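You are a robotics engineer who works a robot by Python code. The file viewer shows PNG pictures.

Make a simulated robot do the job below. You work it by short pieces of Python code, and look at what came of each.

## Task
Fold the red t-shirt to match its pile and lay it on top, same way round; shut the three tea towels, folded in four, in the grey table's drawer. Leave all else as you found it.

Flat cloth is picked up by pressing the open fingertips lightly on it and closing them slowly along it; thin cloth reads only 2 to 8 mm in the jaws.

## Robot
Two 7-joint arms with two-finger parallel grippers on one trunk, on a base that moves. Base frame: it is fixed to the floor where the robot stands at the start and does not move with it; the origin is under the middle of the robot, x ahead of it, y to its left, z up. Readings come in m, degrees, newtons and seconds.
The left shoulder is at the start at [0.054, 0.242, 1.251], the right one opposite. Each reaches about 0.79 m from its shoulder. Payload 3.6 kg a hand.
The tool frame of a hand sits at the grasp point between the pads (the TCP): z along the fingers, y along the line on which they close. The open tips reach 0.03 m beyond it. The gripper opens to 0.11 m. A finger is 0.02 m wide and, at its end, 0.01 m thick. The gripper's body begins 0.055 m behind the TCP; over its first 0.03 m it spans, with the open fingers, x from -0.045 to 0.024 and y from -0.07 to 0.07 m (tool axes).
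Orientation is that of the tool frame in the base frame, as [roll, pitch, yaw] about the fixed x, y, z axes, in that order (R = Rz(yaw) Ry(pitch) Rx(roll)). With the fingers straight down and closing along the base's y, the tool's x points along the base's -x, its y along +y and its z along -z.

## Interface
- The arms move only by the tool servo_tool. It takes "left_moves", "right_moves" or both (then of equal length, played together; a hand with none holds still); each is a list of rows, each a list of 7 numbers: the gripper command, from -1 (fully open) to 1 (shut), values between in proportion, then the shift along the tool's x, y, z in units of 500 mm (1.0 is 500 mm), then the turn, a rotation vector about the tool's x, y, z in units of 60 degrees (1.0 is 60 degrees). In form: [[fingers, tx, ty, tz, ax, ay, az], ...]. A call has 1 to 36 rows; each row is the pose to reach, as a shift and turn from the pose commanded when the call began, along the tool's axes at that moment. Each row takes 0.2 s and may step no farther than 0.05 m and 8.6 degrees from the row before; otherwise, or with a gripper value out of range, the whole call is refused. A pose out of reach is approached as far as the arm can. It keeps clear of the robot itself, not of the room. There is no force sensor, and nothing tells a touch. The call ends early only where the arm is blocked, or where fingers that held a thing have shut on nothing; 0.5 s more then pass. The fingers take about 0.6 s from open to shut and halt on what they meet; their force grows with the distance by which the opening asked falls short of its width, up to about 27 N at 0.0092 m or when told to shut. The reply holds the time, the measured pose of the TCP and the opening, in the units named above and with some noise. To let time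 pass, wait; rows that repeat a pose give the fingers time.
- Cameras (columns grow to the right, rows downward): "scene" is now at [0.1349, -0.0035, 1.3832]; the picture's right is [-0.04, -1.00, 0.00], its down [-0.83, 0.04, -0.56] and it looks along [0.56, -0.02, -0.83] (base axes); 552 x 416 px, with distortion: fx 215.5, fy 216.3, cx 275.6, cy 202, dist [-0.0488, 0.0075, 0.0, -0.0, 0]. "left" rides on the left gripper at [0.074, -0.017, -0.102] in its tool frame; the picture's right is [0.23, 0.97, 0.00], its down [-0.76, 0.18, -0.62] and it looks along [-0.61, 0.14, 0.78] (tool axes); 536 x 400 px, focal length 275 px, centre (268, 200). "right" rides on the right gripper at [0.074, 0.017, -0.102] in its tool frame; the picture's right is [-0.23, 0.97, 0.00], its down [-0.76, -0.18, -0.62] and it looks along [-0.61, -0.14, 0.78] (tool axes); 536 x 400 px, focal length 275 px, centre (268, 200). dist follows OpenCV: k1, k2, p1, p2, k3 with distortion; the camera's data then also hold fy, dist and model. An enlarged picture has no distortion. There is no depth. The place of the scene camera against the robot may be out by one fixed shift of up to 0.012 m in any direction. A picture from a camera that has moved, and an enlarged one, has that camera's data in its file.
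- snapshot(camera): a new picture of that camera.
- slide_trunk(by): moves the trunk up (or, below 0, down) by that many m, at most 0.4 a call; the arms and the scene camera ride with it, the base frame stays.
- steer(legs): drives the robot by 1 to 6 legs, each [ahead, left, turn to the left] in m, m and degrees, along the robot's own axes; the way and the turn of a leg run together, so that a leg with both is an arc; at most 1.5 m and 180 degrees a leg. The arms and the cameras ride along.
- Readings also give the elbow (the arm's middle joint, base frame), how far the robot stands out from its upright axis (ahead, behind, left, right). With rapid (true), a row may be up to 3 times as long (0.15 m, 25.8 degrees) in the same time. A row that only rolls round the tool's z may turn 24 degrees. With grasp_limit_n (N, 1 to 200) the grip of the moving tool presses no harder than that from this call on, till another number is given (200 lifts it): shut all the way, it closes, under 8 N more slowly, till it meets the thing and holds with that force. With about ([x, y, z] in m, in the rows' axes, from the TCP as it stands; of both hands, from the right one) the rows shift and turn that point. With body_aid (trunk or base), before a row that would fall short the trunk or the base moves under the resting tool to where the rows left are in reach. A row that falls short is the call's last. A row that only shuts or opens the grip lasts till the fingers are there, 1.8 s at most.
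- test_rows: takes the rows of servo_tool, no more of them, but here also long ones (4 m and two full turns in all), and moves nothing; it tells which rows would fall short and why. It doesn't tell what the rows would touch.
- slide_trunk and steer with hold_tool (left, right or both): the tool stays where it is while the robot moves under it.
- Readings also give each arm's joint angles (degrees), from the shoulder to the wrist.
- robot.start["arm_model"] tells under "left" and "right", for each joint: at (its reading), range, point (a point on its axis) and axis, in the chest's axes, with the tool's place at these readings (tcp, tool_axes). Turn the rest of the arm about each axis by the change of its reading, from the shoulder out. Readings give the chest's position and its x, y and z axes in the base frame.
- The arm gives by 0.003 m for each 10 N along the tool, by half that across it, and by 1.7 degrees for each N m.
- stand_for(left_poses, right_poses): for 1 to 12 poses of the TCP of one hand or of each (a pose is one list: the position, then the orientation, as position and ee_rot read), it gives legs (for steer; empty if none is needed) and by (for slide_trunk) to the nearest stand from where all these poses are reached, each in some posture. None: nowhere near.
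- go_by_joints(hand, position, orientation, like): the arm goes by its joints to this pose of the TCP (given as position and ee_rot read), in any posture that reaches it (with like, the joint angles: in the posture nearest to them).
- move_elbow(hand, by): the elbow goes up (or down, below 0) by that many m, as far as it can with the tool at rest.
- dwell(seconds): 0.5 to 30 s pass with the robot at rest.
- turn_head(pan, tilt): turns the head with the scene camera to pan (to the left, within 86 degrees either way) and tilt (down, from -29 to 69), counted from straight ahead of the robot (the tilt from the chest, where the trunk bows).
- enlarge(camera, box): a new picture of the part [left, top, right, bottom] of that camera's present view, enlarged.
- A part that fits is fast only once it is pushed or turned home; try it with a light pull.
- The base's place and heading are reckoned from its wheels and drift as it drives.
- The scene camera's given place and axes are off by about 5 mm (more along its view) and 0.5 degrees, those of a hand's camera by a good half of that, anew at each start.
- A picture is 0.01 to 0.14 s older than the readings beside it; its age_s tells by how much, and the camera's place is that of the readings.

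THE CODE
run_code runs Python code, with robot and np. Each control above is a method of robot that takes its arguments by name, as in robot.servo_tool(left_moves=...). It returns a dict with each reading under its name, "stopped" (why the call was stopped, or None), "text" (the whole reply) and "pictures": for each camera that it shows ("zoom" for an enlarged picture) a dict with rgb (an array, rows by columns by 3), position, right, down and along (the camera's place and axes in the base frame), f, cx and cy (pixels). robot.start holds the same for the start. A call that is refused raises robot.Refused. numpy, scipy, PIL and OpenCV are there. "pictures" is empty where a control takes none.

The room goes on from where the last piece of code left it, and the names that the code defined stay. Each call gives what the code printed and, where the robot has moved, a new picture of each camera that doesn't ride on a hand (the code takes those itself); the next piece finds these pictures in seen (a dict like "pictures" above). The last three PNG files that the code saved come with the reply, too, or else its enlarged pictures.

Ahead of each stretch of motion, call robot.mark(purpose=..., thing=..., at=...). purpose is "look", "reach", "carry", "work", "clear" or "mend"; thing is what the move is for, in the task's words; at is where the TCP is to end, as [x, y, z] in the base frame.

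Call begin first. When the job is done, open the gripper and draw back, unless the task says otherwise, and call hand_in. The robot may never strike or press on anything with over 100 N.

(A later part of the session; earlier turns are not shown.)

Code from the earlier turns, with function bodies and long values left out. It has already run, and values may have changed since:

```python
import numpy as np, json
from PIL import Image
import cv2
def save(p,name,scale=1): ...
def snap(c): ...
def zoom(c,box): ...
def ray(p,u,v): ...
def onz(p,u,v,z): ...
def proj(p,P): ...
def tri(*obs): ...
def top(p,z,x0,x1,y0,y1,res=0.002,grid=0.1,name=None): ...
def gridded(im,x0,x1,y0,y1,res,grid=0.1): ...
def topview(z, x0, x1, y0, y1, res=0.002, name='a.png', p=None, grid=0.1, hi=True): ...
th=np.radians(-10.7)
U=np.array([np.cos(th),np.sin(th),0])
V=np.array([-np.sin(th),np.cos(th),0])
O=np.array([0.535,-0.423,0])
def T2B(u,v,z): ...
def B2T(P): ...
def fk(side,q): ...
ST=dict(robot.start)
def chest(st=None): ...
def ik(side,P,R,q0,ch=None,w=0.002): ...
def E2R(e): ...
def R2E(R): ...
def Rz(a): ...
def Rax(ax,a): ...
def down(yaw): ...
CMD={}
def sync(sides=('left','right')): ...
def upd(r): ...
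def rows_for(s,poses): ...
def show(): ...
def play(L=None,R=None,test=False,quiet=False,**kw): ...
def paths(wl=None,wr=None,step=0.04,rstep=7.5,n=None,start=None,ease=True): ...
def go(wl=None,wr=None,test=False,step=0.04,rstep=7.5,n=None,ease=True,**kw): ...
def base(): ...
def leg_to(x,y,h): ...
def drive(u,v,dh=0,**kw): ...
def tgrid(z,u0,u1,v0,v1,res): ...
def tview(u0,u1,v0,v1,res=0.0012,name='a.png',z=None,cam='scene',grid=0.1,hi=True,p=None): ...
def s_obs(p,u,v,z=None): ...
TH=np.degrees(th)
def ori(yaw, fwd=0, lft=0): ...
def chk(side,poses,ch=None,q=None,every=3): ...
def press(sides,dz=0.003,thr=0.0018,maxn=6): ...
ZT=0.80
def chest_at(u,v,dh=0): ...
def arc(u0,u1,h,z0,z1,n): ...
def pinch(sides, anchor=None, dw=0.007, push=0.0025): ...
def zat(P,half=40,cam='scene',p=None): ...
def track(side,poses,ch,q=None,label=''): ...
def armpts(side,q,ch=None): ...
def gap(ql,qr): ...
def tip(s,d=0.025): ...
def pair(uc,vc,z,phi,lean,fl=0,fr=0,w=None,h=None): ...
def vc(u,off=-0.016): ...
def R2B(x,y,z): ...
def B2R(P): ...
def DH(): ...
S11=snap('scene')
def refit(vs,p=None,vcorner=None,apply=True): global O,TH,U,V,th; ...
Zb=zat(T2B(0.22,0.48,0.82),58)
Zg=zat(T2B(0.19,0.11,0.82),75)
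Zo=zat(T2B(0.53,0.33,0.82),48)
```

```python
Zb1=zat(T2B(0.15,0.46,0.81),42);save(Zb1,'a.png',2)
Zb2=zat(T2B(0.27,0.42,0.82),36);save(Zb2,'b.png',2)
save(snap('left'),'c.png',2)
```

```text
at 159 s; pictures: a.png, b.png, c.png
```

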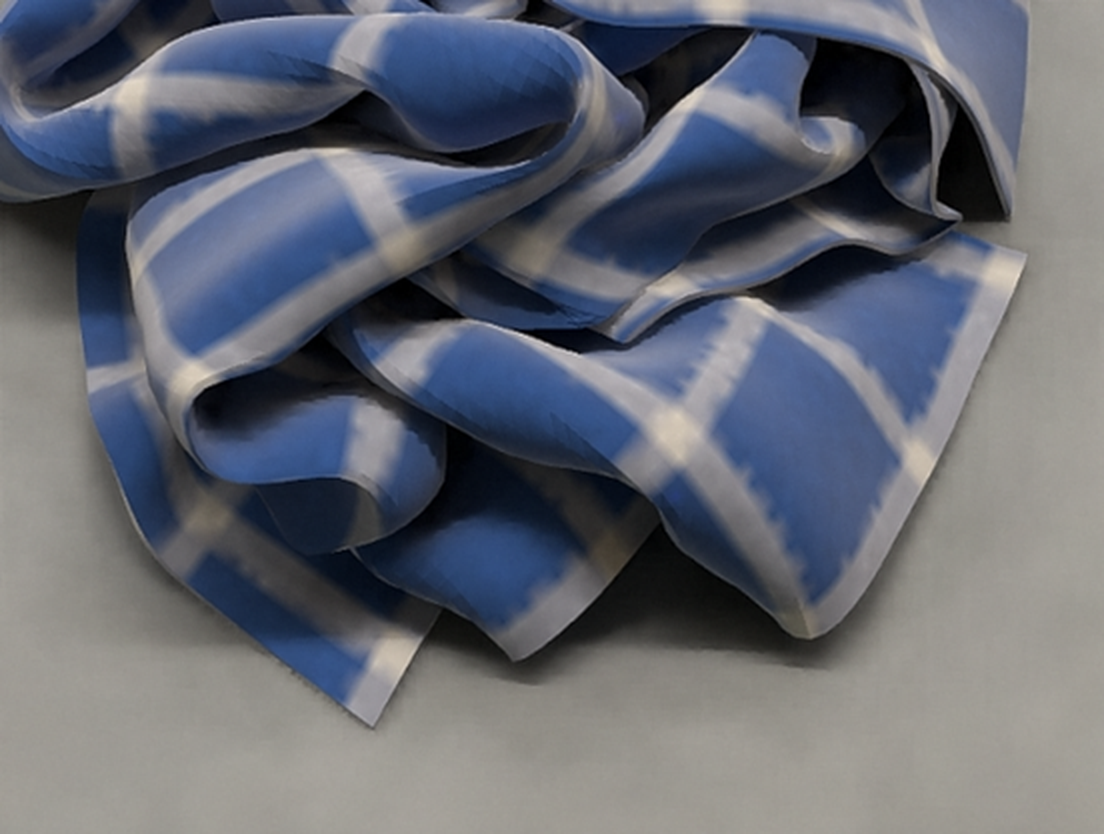

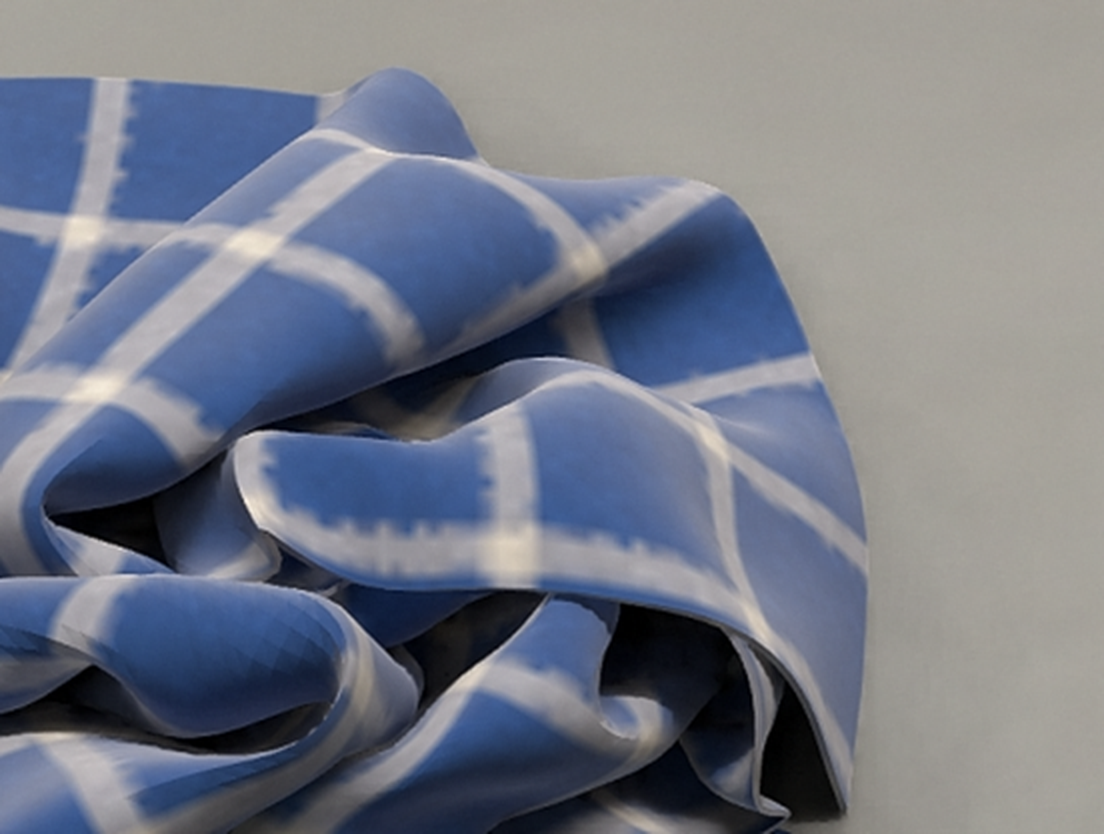

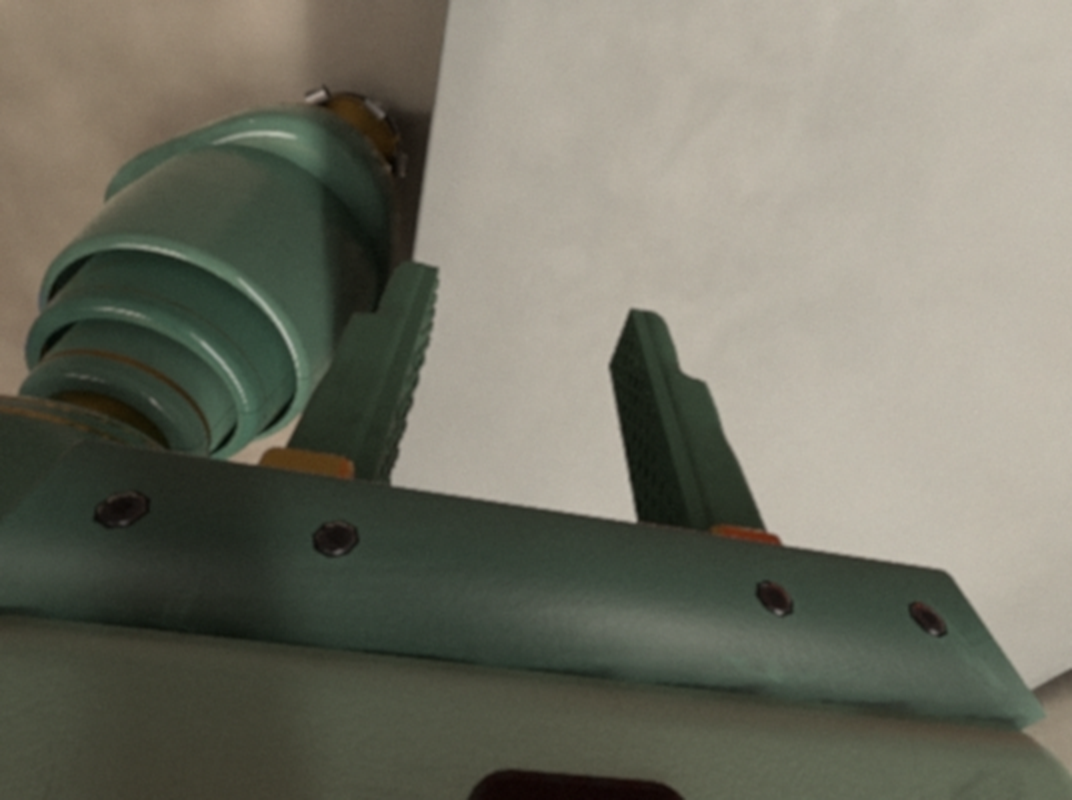

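```python
def pt(p,x,y,z=0.802,sc=2): return B2T(onz(p,x/sc,y/sc,z))
def ang(a,b): return np.degrees(np.arctan2(b[1]-a[1],b[0]-a[0]))
B_=pt(Zb1,373,727);B1=pt(Zb1,440,610);B2_=pt(Zb1,185,583)
A_=pt(Zb1,1027,255);A1=pt(Zb1,930,470);A2=pt(Zb1,950,232)
print('B',B_.round(3),ang(B_,B1),ang(B_,B2_));print('A',A_.round(3),ang(A_,A1),ang(A_,A2),np.linalg.norm(pt(Zb1,1003,265)-pt(Zb1,915,460)))
print(B2T([*base()[:2],0]),DH())
def d2(a): return np.array([np.cos(np.radians(a)),np.sin(np.radians(a))])
def dB(a): return U*np.cos(np.radians(a))+V*np.sin(np.radians(a))
def corner_grasp(C,a_edge,a_in,along=0.017,inner=0.028,w=0.036):
    # C corner (u,v); a_edge: direction of the held edge; a_in: direction into the cloth
    return np.array(C[:2])+along*d2(a_edge)+(inner-w/2)*d2(a_in)
```

```text
B [0.093 0.49  0.802] -25.74275655077435 53.63999539065807
A [0.192 0.369 0.802] 155.16228489304365 71.6517095250237 0.04668924708602885
[-0.28863541  0.45691672  0.        ] 1.6553292106684
at 159 s; pictures: none, as the robot has not moved
```

```python
robot.mark(purpose='reach',thing='blue tea towel',at=list(T2B(0.18,0.38,0.832)))
gA=corner_grasp(A_,155,65)+[-0.002,-0.005]
L,R=paths([(T2B(0.10,0.75,0.96),ori(120),0.04),(T2B(0.10,0.64,0.92),ori(154),0.036)],[(T2B(0.14,0.25,0.98),ori(130),0.04),(T2B(*gA,0.895),ori(155),0.036)],step=0.035)
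r=play(L,R,test=True)
if 'every row' in r['text']: play(L,R)
Rh=snap('right');Lh=snap('left');save(Rh,'a.png',2);save(Lh,'b.png',2)
```

```text
every row is in reach
left B [0.7484 0.1915 0.92  ] T [0.1002 0.6404 0.92  ] rot [179.9, -0.2, 142.2] w 0.0372 err [0.3 0.3 0. ] q [101.2, 47.6, -93.7, 129.3, 120.9, -105.7, 87.4]
right B [ 0.7717 -0.0795  0.8955] T [0.1783 0.3798 0.8955] rot [-180.0, 0.3, 143.1] w 0.0374 err [-0.4 -0.1  0.5] q [113.3, 25.4, -112.3, 107.3, -109.0, 83.9, -98.5]
at 163 s; pictures: scene, a.png, b.png
```

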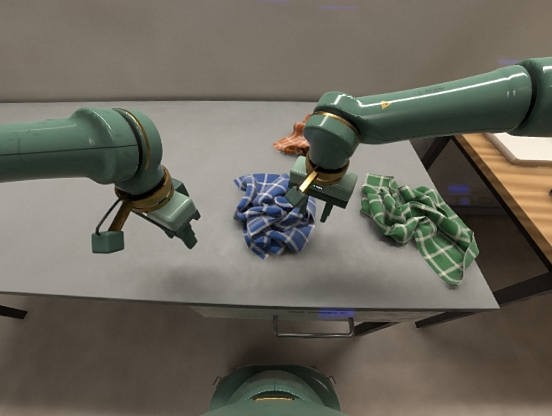

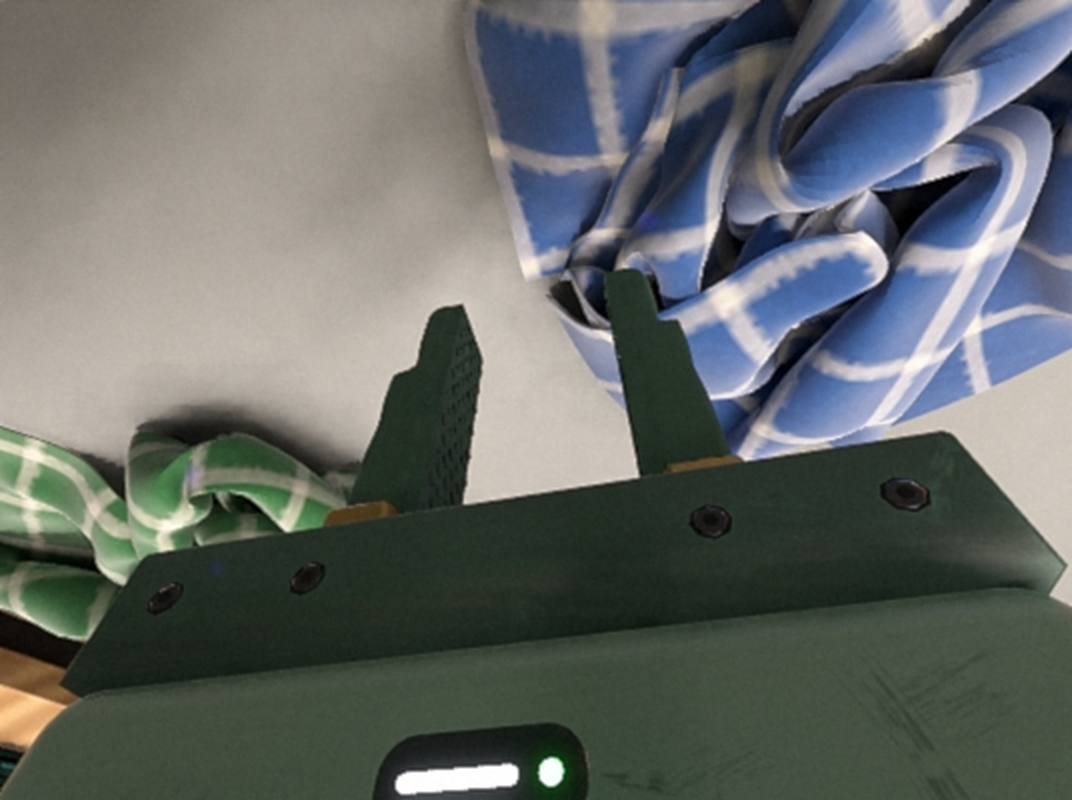

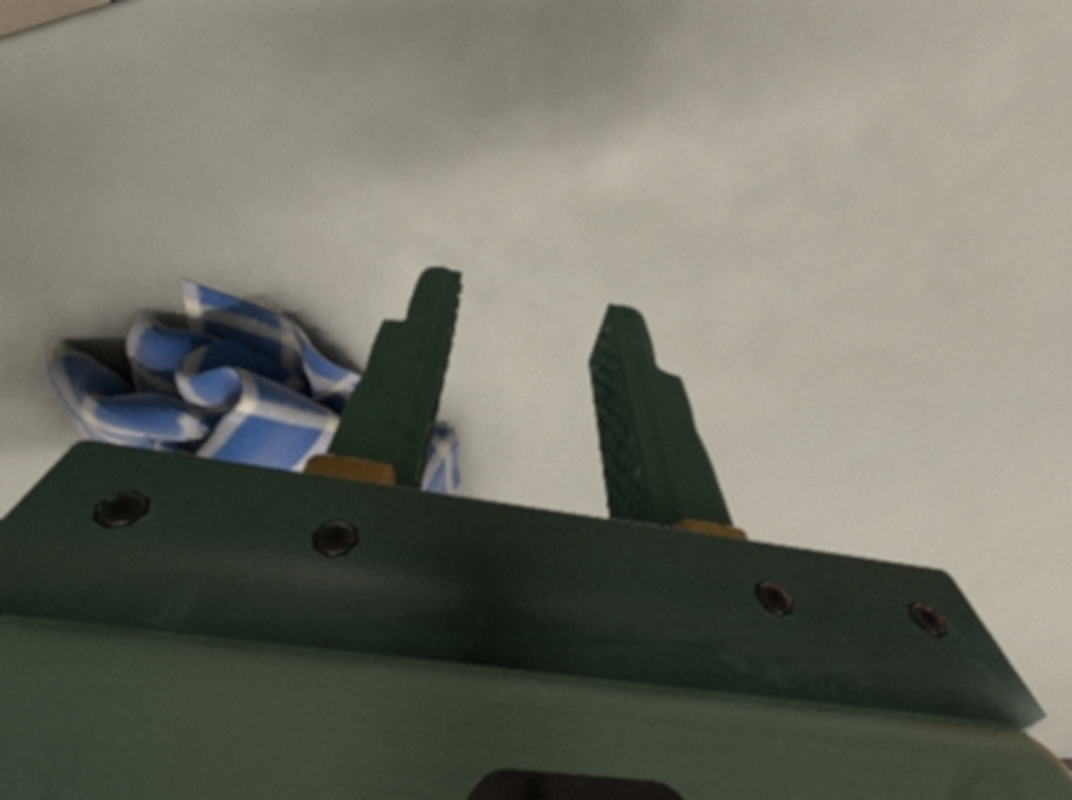

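```python
def fview(cam,c,r=0.06,z=0.803,name='a.png',fingers=None,p=None):
    res=2*r/800;u0,u1,v0,v1=c[0]-r,c[0]+r,c[1]-r,c[1]+r
    im=tview(u0,u1,v0,v1,res,name,z,cam,grid=0.02,p=p)
    g=gridded(im,u0,u1,v0,v1,res,0.02)
    for (pc,a,w) in fingers or []:
        for sg in(1,-1):
            pts=[np.array(pc)+sg*(w/2+t)*d2(a)+s_*0.01*d2(a+90) for t,s_ in((0,1),(0.008,1),(0.008,-1),(0,-1))]
            cv2.polylines(g,[np.array([[(v1-q[1])/res,(u1-q[0])/res] for q in pts]).round().astype(np.int32)],True,(255,0,255),2)
    Image.fromarray(g).save(name)
print(pt(Rh,527,281),pt(Rh,497,150),pt(Lh,183,278))
X,e=tri((Rh,527/2,281/2),(Zb1,1027/2,255/2));print(B2T(X),e)
fview('right',gA,fingers=[(gA,65,0.036)])
```

```text
[0.19288112 0.36265003 0.802     ] [0.14925212 0.38484288 0.802     ] [0.09668118 0.48423771 0.802     ]
[0.18781446 0.3681681  0.81123774] [0.0027, 0.0027]
at 163 s; pictures: a.png
```

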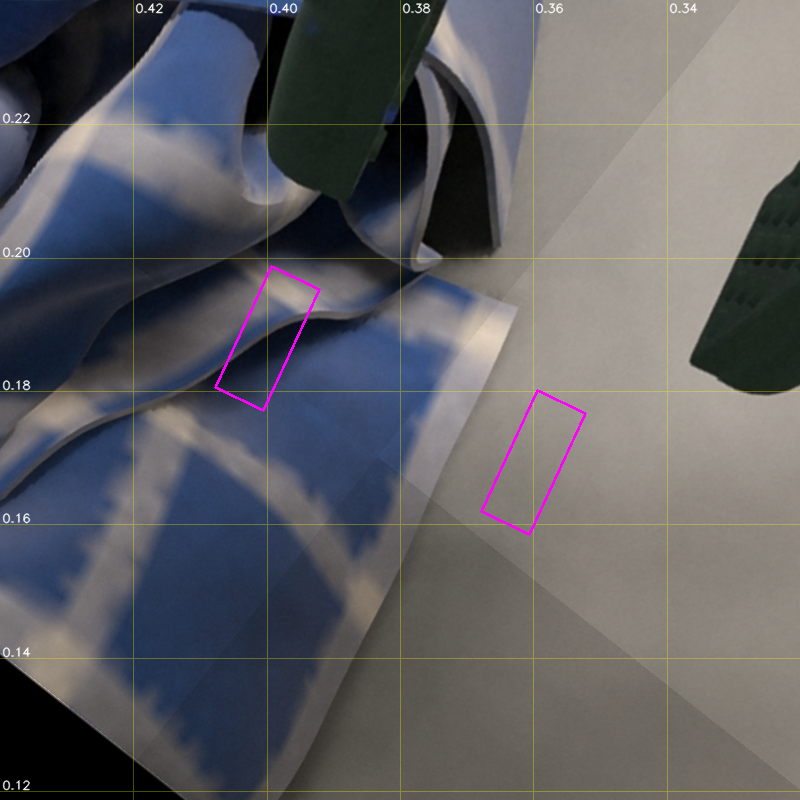

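```python
gA=np.array([0.166,0.378])
go(None,[(T2B(*gA,0.865),ori(166),0.034),(T2B(*gA,0.828),)],step=0.015)
save(snap('right'),'a.png',2)
if ST['right_position'][2]-CMD['right'][0][2]>0.0012:
    pinch(['right'],None,dw=0.006,push=0.0025)
save(snap('right'),'b.png',2)
```

```text
left B [0.7483 0.1916 0.9201] T [0.1001 0.6405 0.9201] rot [179.9, -0.2, 142.1] w 0.0372 err [0.2 0.4 0.1] q [101.2, 47.6, -93.7, 129.3, 120.9, -105.7, 87.4]
right B [ 0.7597 -0.0793  0.83  ] T [0.1665 0.3776 0.83  ] rot [180.0, 0.1, 154.2] w 0.0342 err [ 0.4 -0.5  2. ] q [106.6, 24.1, -116.7, 106.9, -114.5, 76.8, -103.6]
left B [0.7484 0.1917 0.92  ] T [0.1002 0.6406 0.92  ] rot [179.9, -0.2, 142.2] w 0.0372 err [0.3 0.5 0. ] q [101.2, 47.6, -93.7, 129.3, 120.9, -105.7, 87.4]
right B [ 0.7595 -0.079   0.8304] T [0.1662 0.3778 0.8304] rot [179.7, 0.2, 154.4] w 0.0021 err [ 0.2 -0.2  2.4] q [106.6, 24.4, -116.7, 107.2, -114.6, 76.6, -103.5]
at 167 s; pictures: scene, a.png, b.png
```

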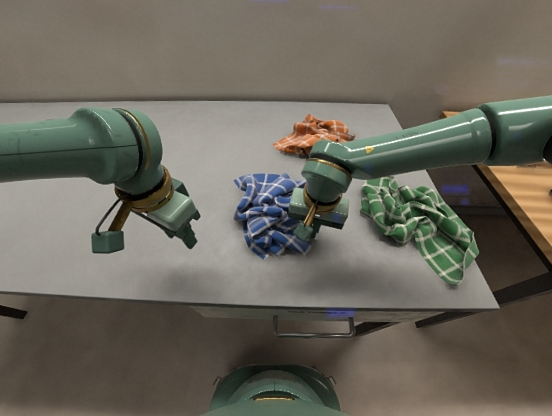

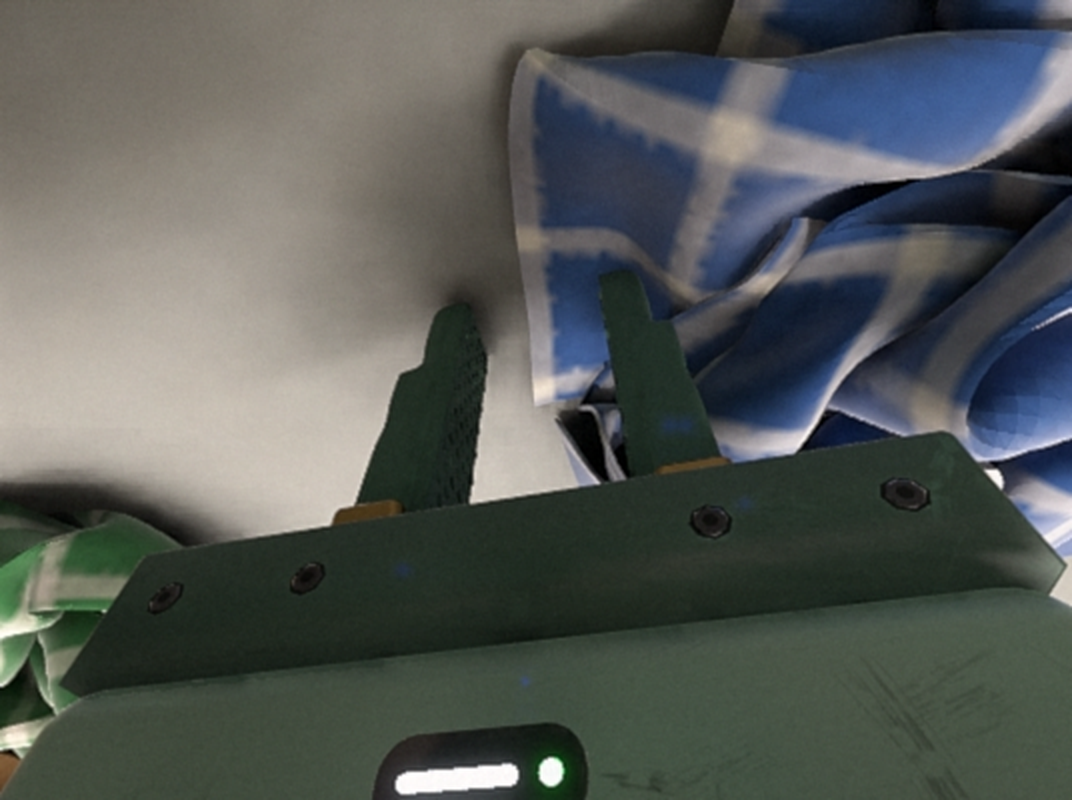

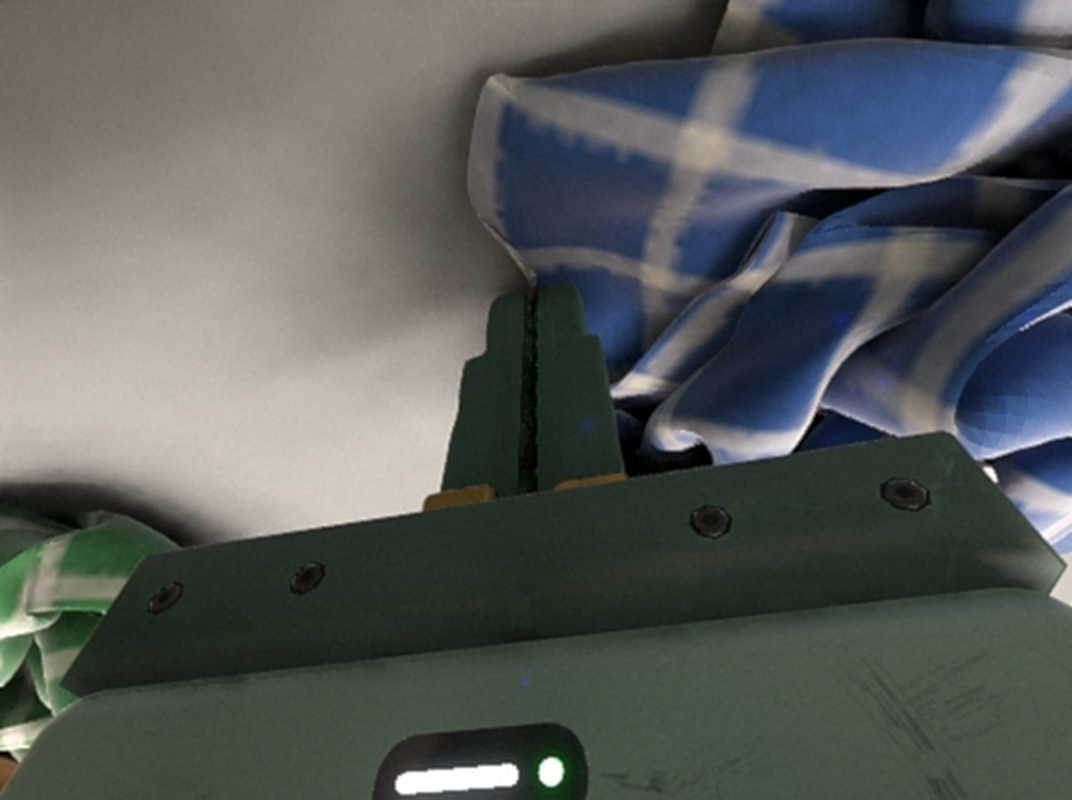

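```python
gB=corner_grasp([0.095,0.485],-26,64,along=0.016,inner=0.022,w=0.034)
L,R=paths([(T2B(0.10,0.62,0.915),ori(154),0.034),(T2B(*gB,0.895),ori(154),0.034)],[(T2B(0.15,0.35,0.89),ori(155)),(T2B(0.14,0.275,0.935),ori(125))],step=0.022)
r=play(L,R,test=True)
if 'every row' in r['text']: play(L,R)
Lh=snap('left');save(Lh,'b.png',2);fview('left',gB,fingers=[(gB,64,0.034)],p=Lh)
```

```text
every row is in reach
left B [0.7275 0.0355 0.895 ] T [0.1116 0.4834 0.895 ] rot [179.9, 0.2, 142.2] w 0.0344 err [0.2 0.9 0. ] q [99.9, 16.6, -96.7, 112.1, 117.0, -101.2, 99.4]
right B [ 0.7131 -0.1739  0.9354] T [0.1401 0.2755 0.9354] rot [180.0, 0.2, 113.4] w 0.0021 err [0.2 0.4 0.4] q [120.3, 47.3, -112.8, 124.1, -111.1, 90.5, -76.7]
at 170 s; pictures: scene, b.png, a.png
```

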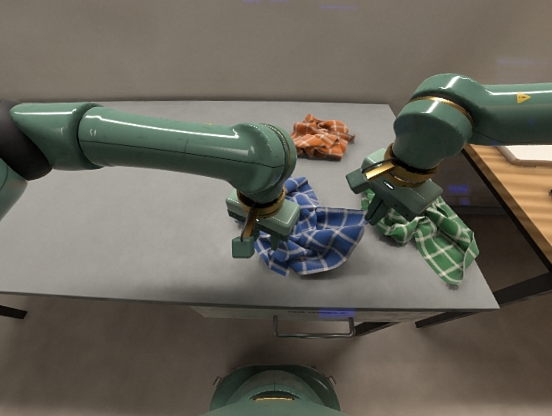

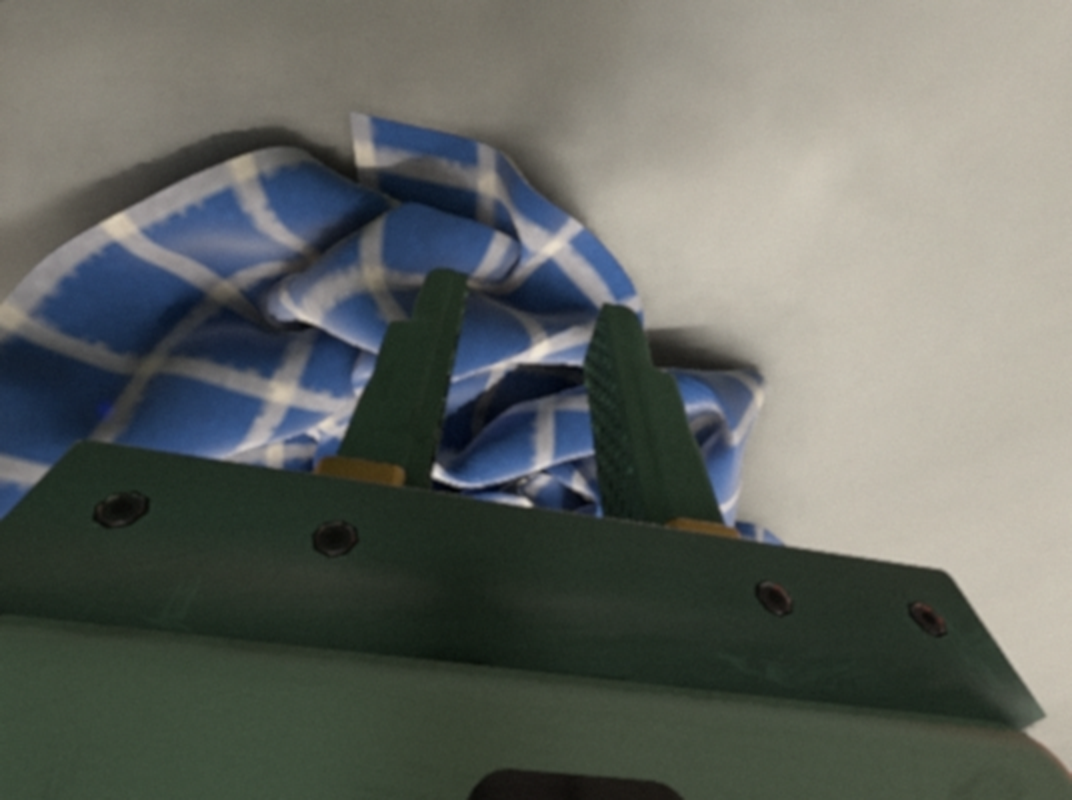

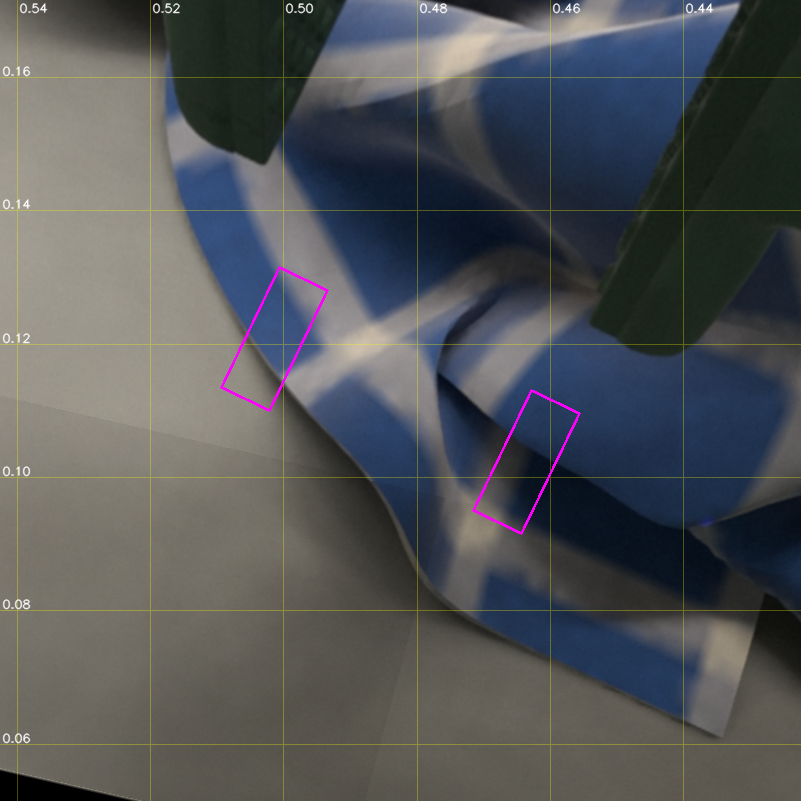

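```python
gB=np.array([0.0715,0.439])
L,R=paths([(T2B(*gB,0.875),ori(163),0.034),(T2B(*gB,0.85),)],[(T2B(0.14,0.275,0.935),ori(142)),(None,ori(145))],step=0.018)
r=play(L,R,test=True)
if 'every row' in r['text']: play(L,R)
Lh=snap('left');save(Lh,'b.png',2);fview('left',gB,fingers=[(gB,73,0.034)],p=Lh)
```

```text
every row is in reach
left B [6.790e-01 4.000e-04 8.501e-01] T [0.0712 0.4392 0.8501] rot [179.7, 0.1, 151.1] w 0.0344 err [-0.2  0.2  0.1] q [95.9, 7.3, -101.6, 110.9, 109.7, -97.0, 115.7]
right B [ 0.7136 -0.1748  0.9352] T [0.1408 0.2747 0.9352] rot [-180.0, -0.2, 133.3] w 0.0021 err [ 0.7 -0.5  0.2] q [121.6, 47.1, -114.3, 123.8, -109.7, 89.1, -96.6]
at 173 s; pictures: scene, b.png, a.png
```

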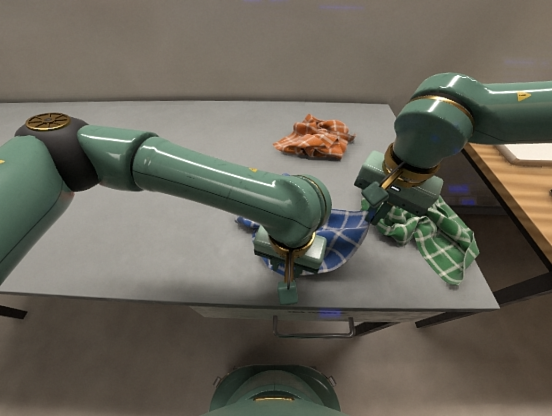

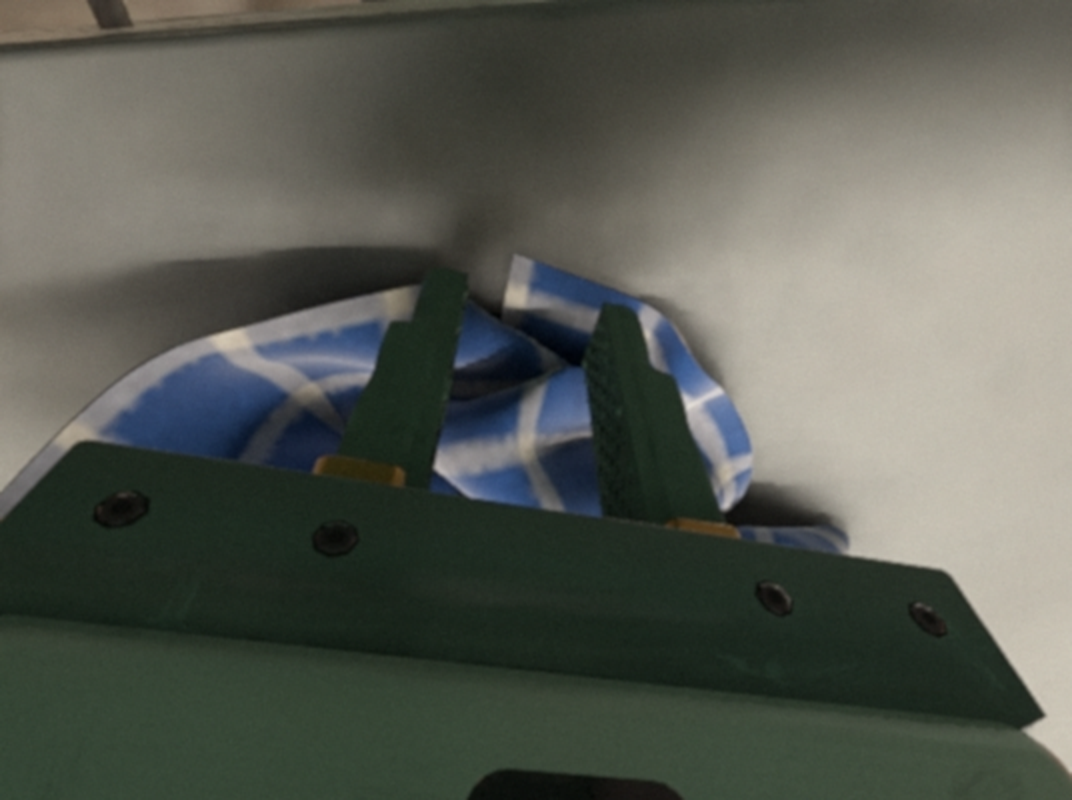

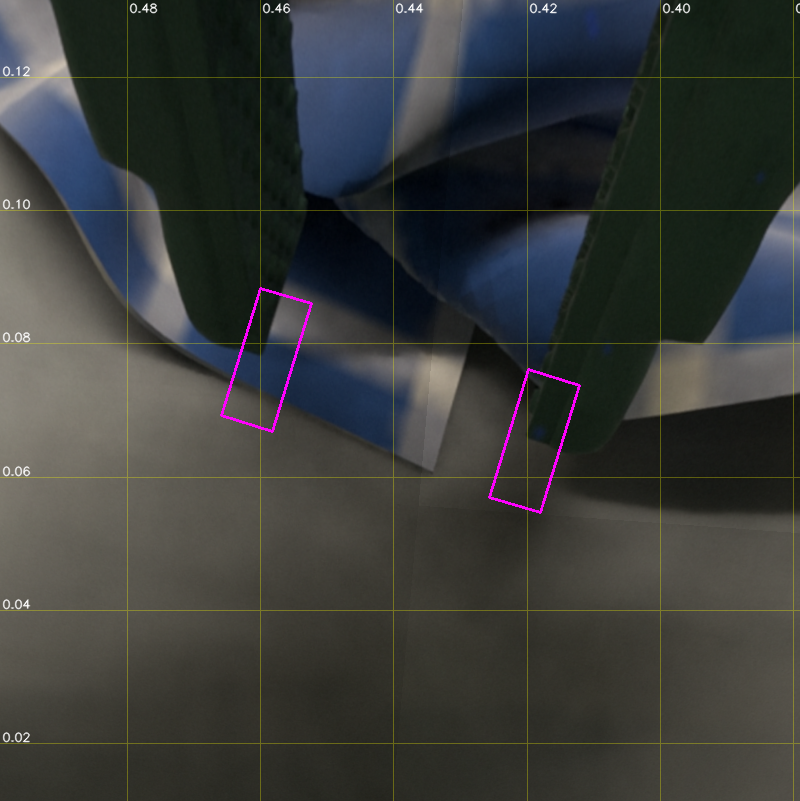

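```python
gB=np.array([0.0745,0.444])
go([(T2B(*gB,0.838),ori(160),0.034),(T2B(*gB,0.8265),)],None,step=0.012)
save(snap('left'),'a.png',2)
if ST['left_position'][2]-CMD['left'][0][2]>0.0012:
    pinch(['left'],{'left':-dB(70)*0.7},dw=0.006,push=0.0025)
save(snap('left'),'b.png',2)
```

```text
left B [0.6831 0.0048 0.8306] T [0.0743 0.4443 0.8306] rot [-179.7, 0.3, 148.4] w 0.0342 err [-0.1  0.3  4.1] q [92.8, 8.7, -102.4, 110.2, 105.8, -95.9, 111.0]
right B [ 0.712  -0.1742  0.9347] T [0.1391 0.2749 0.9347] rot [179.9, -0.2, 133.4] w 0.0021 err [-0.9  0.1 -0.3] q [121.6, 47.2, -114.3, 124.1, -109.8, 89.0, -96.4]
left B [ 0.6783 -0.0034  0.8309] T [0.0713 0.4353 0.8309] rot [-179.9, 0.5, 148.4] w 0.0029 err [0.6 1.1 2.8] q [93.0, 6.9, -102.6, 109.5, 105.8, -95.9, 112.2]
right B [ 0.7122 -0.1742  0.9349] T [0.1393 0.275  0.9349] rot [179.9, -0.2, 133.3] w 0.0021 err [-0.7  0.1 -0.1] q [121.6, 47.2, -114.3, 124.1, -109.7, 89.0, -96.5]
at 176 s; pictures: scene, a.png, b.png
```

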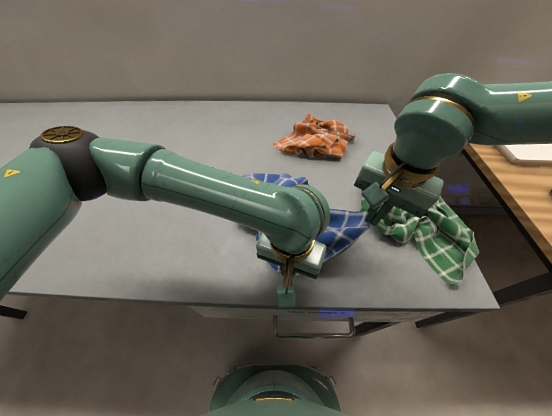

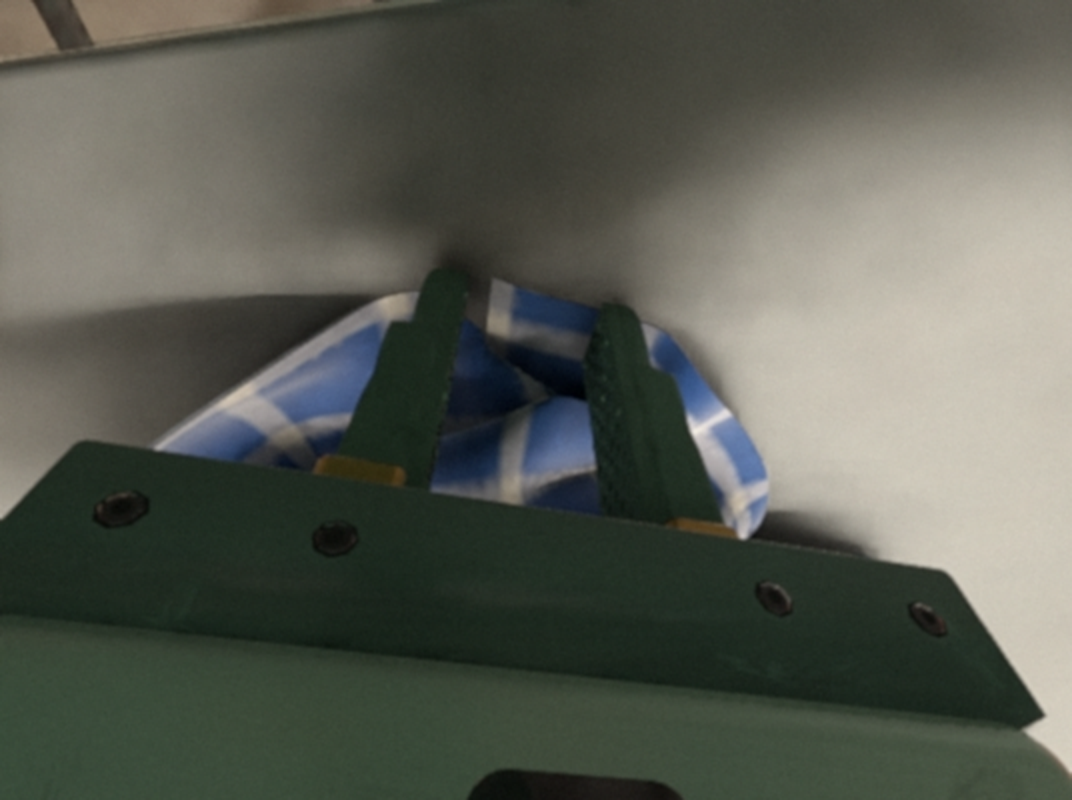

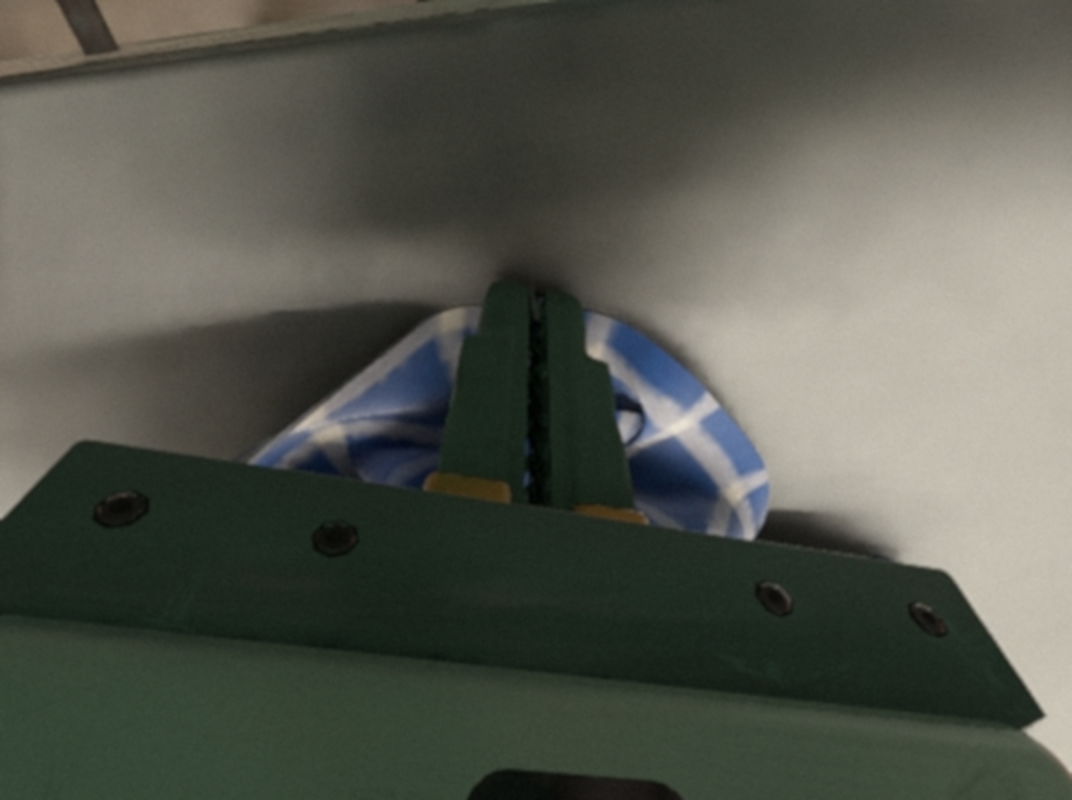

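```python
robot.mark(purpose='work',thing='blue tea towel',at=list(T2B(0.25,0.65,1.25)))
L,R=paths([(T2B(0.07,0.47,0.88),ori(150)),(T2B(0.12,0.56,1.0),ori(115,5)),(T2B(0.2,0.61,1.12),ori(90,22))],[(T2B(0.14,0.28,0.95),ori(138)),(T2B(0.15,0.295,1.02),ori(110,5)),(T2B(0.2,0.31,1.12),ori(90,22))],step=0.03)
r=play(L,R,test=True)
if 'every row' in r['text']: play(L,R)
save(snap('scene'),'a.png',2);save(snap('left'),'b.png',1);save(snap('right'),'c.png',1)
```

```text
every row is in reach
left B [0.8403 0.1413 1.1207] T [0.2004 0.61   1.1207] rot [158.0, -0.1, 78.4] w 0.0025 err [ 0.4 -0.1  0.7] q [115.4, 36.5, -73.8, 112.4, 134.2, -128.4, 29.2]
right B [ 0.7782 -0.1517  1.1201] T [0.1993 0.3105 1.1201] rot [157.9, 0.1, 78.5] w 0.0019 err [-0.6  0.6  0.1] q [138.8, 40.8, -101.2, 115.6, -112.2, 102.0, -47.1]
at 180 s; pictures: scene, a.png, b.png, c.png
```

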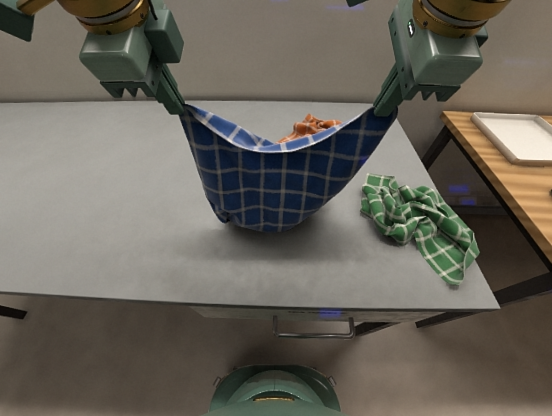

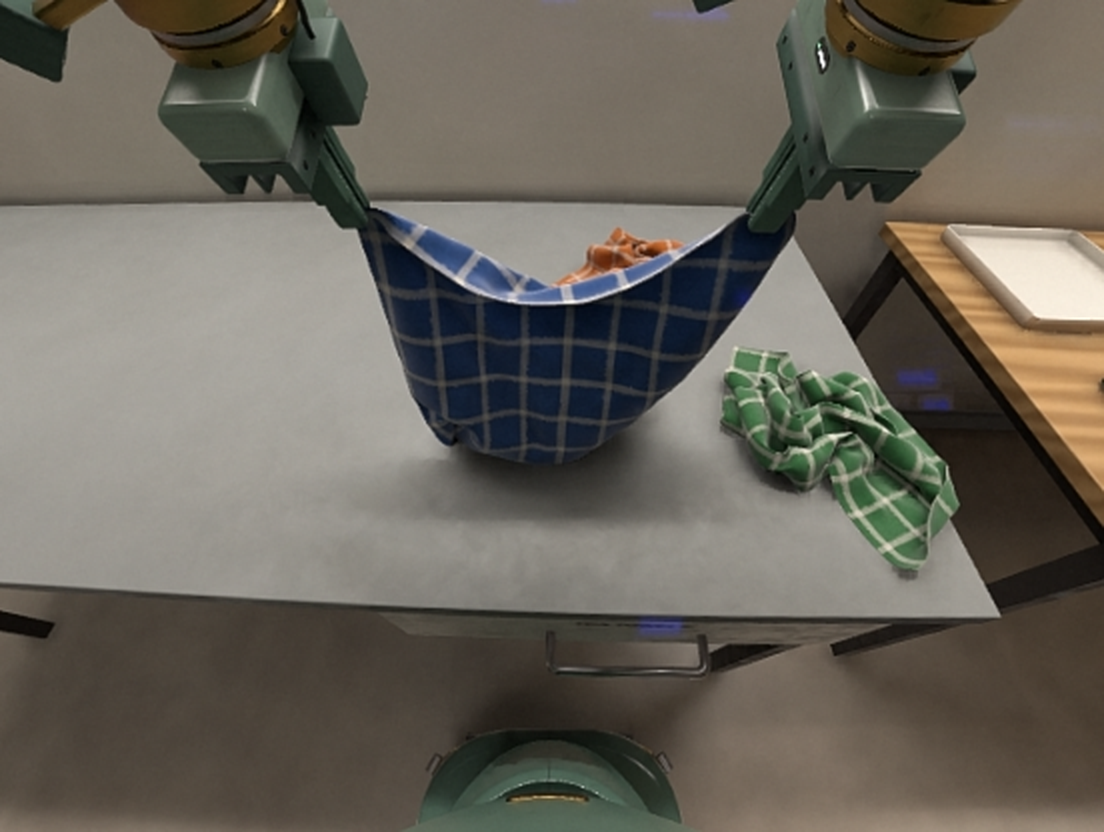

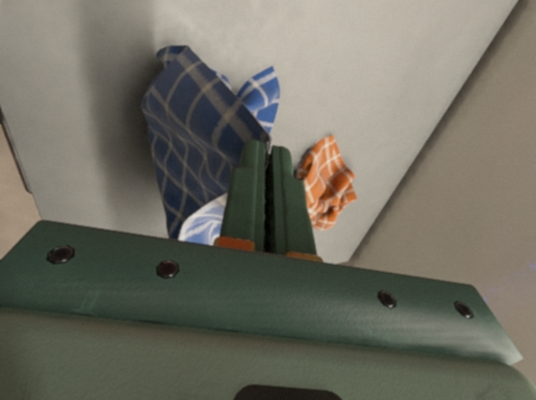

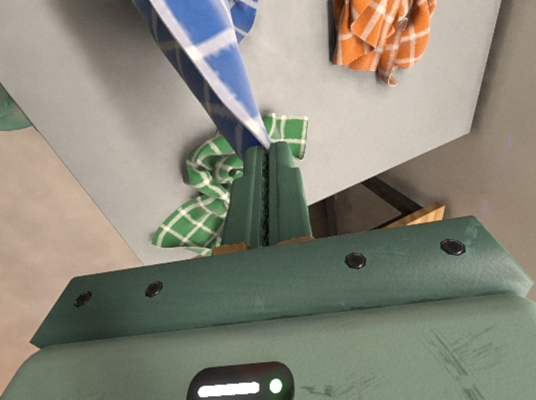

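```python
L,R=paths([(T2B(0.22,0.66,1.22),ori(90,38)),(T2B(0.23,0.68,1.31),ori(90,52))],[(T2B(0.22,0.32,1.22),ori(90,38)),(T2B(0.23,0.325,1.31),ori(90,52))],step=0.03)
r=play(L,R,test=True)
if 'every row' in r['text']:
    play(L,R)
    drive(-0.64,0.80,0)
    show()
save(snap('scene'),'a.png',2);save(snap('left'),'b.png',1);save(snap('right'),'c.png',1)
```

```text
every row is in reach
left B [0.8826 0.2014 1.3104] T [0.2296 0.6774 1.3104] rot [128.3, 0.1, 77.9] w 0.0025 err [-0.9 -2.4  0.4] q [123.9, 40.4, -57.5, 104.9, 121.5, -133.6, 13.8]
right B [ 0.8115 -0.1411  1.3107] T [0.2298 0.3276 1.3107] rot [127.8, -0.1, 78.7] w 0.0019 err [0.3 2.6 0.7] q [154.9, 35.0, -97.1, 104.1, -122.5, 101.7, -51.7]
leg [-0.346  0.348 -1.655] stopped None base T [-0.656  0.808  0.   ] dh 0.1
left B [0.5971 0.6067 1.3108] T [-0.1325  1.0161  1.3108] rot [127.9, 0.3, 76.3] w 0.0025 err [0. 0. 0.] q [123.6, 40.6, -57.1, 105.2, 121.0, -133.3, 13.7]
right B [0.5151 0.266  1.3111] T [-0.1433  0.6658  1.3111] rot [127.8, -0.1, 77.2] w 0.0019 err [0. 0. 0.] q [154.9, 35.1, -97.0, 104.2, -122.5, 101.7, -51.7]
at 187 s; pictures: scene, a.png, b.png, c.png
```

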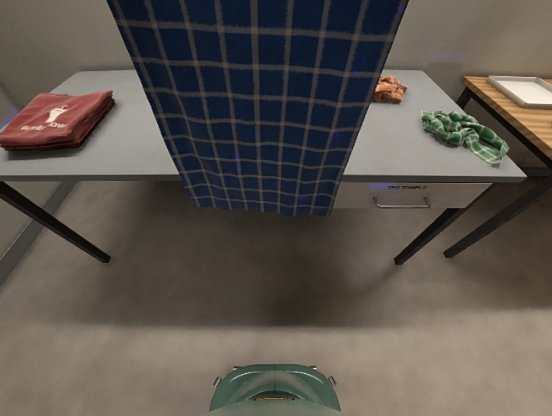

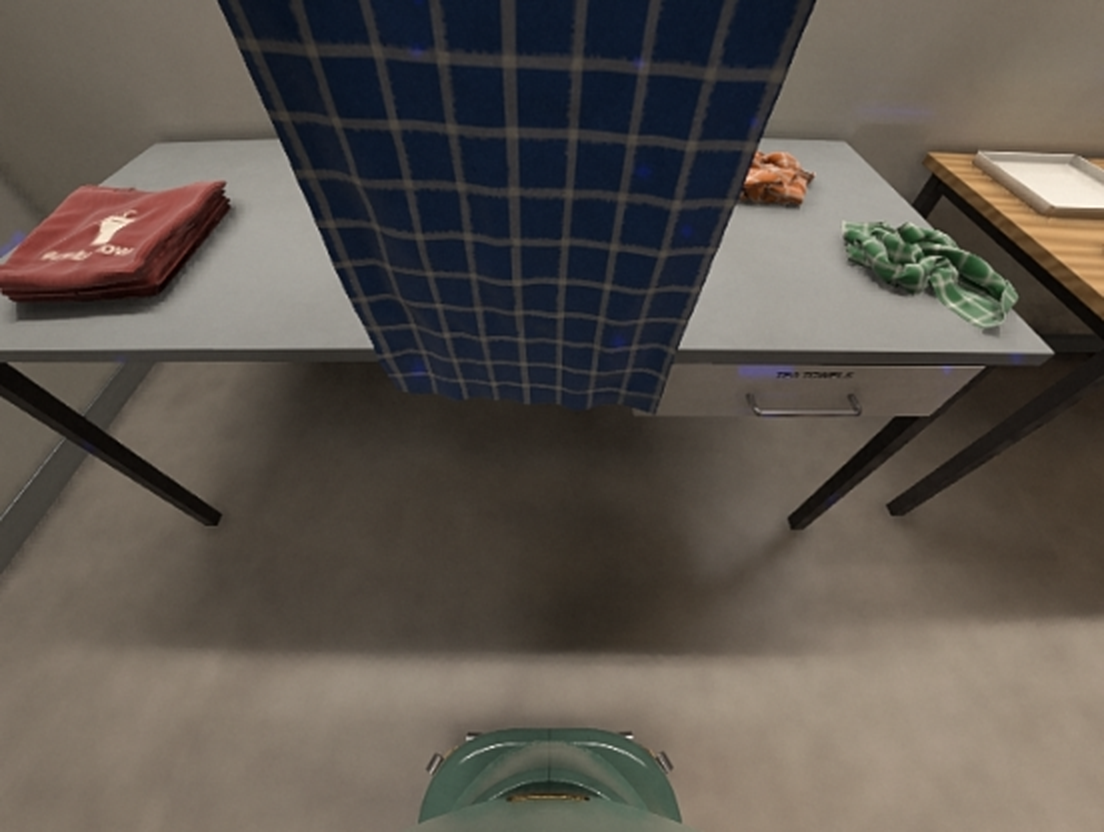

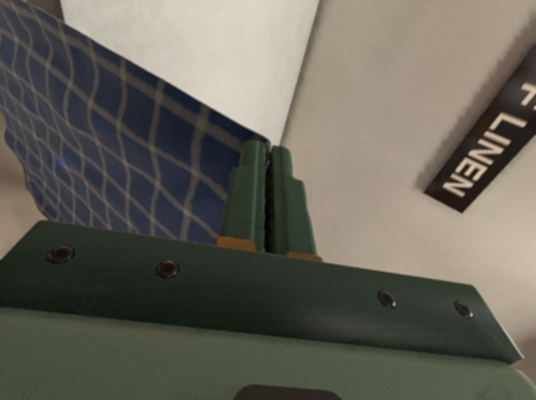

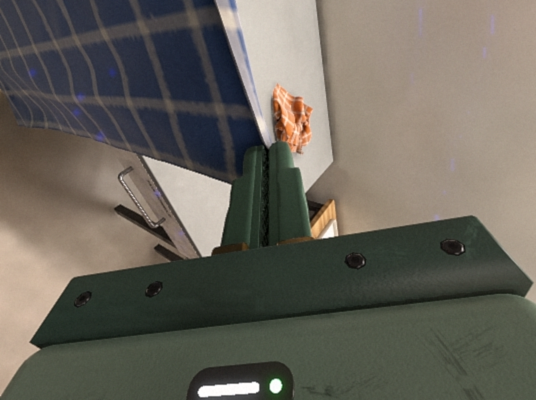

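```python
S=snap('scene')
def onu(p,x,y,u):
    o,d=ray(p,x,y);t=(u-B2T(o)[0])/(d@U);return B2T(o+t*d)
print(onu(S,202,196,-0.118).round(3),onu(S,329,207,-0.118).round(3),onu(S,265,202,-0.118).round(3),B2T(tip('left')),B2T(tip('right')))
refit(np.arange(1.05,1.8,0.05).tolist()+np.arange(0.1,0.5,0.05).tolist(),S,apply=False)
half=0.172
b=B2T([*base()[:2],0]);v0=b[1]+0.02
wp=[pair(-0.11,v0,1.15,90,35),pair(-0.07,v0,1.03,90,15)]
L,R=paths([w[0] for w in wp],[w[1] for w in wp],step=0.035);r=play(L,R,test=True)
if 'every row' in r['text']:
    play(L,R,quiet=True)
    r=upd(robot.steer(legs=[[0,1.24-v0,0],[0.36,0,0]]));sync();print(r['stopped'],B2T([*base()[:2],0]),DH());show()
S=snap('scene');im=tview(-0.15,0.6,0.8,1.7,0.001,p=S)
```

```text
[-0.118  0.997  0.843] [-0.118  0.663  0.796] [-0.118  0.836  0.818] [-0.11276276  1.01530892  1.29544308] [-0.1235931   0.66546487  1.29577735]
edge fit: u0 0.0014, turn -0.18 deg, n 21/23, res 0.0010
every row is in reach
None [-0.28721179  1.23247287  0.        ] 0.5553292106684005
left B [1.0959 0.9238 1.0539] T [0.2913 1.4281 1.0539] rot [164.6, 0.2, 78.6] w 0.0025 err [0. 0. 0.] q [100.5, 36.0, -68.5, 93.7, 122.9, -127.6, 9.2]
right B [1.0289 0.5869 1.0544] T [0.2943 1.0846 1.0544] rot [164.6, 0.0, 78.7] w 0.0019 err [0. 0. 0.] q [126.0, 31.6, -104.8, 92.1, -111.4, 95.6, -59.8]
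at 201 s; pictures: scene, a.png
```

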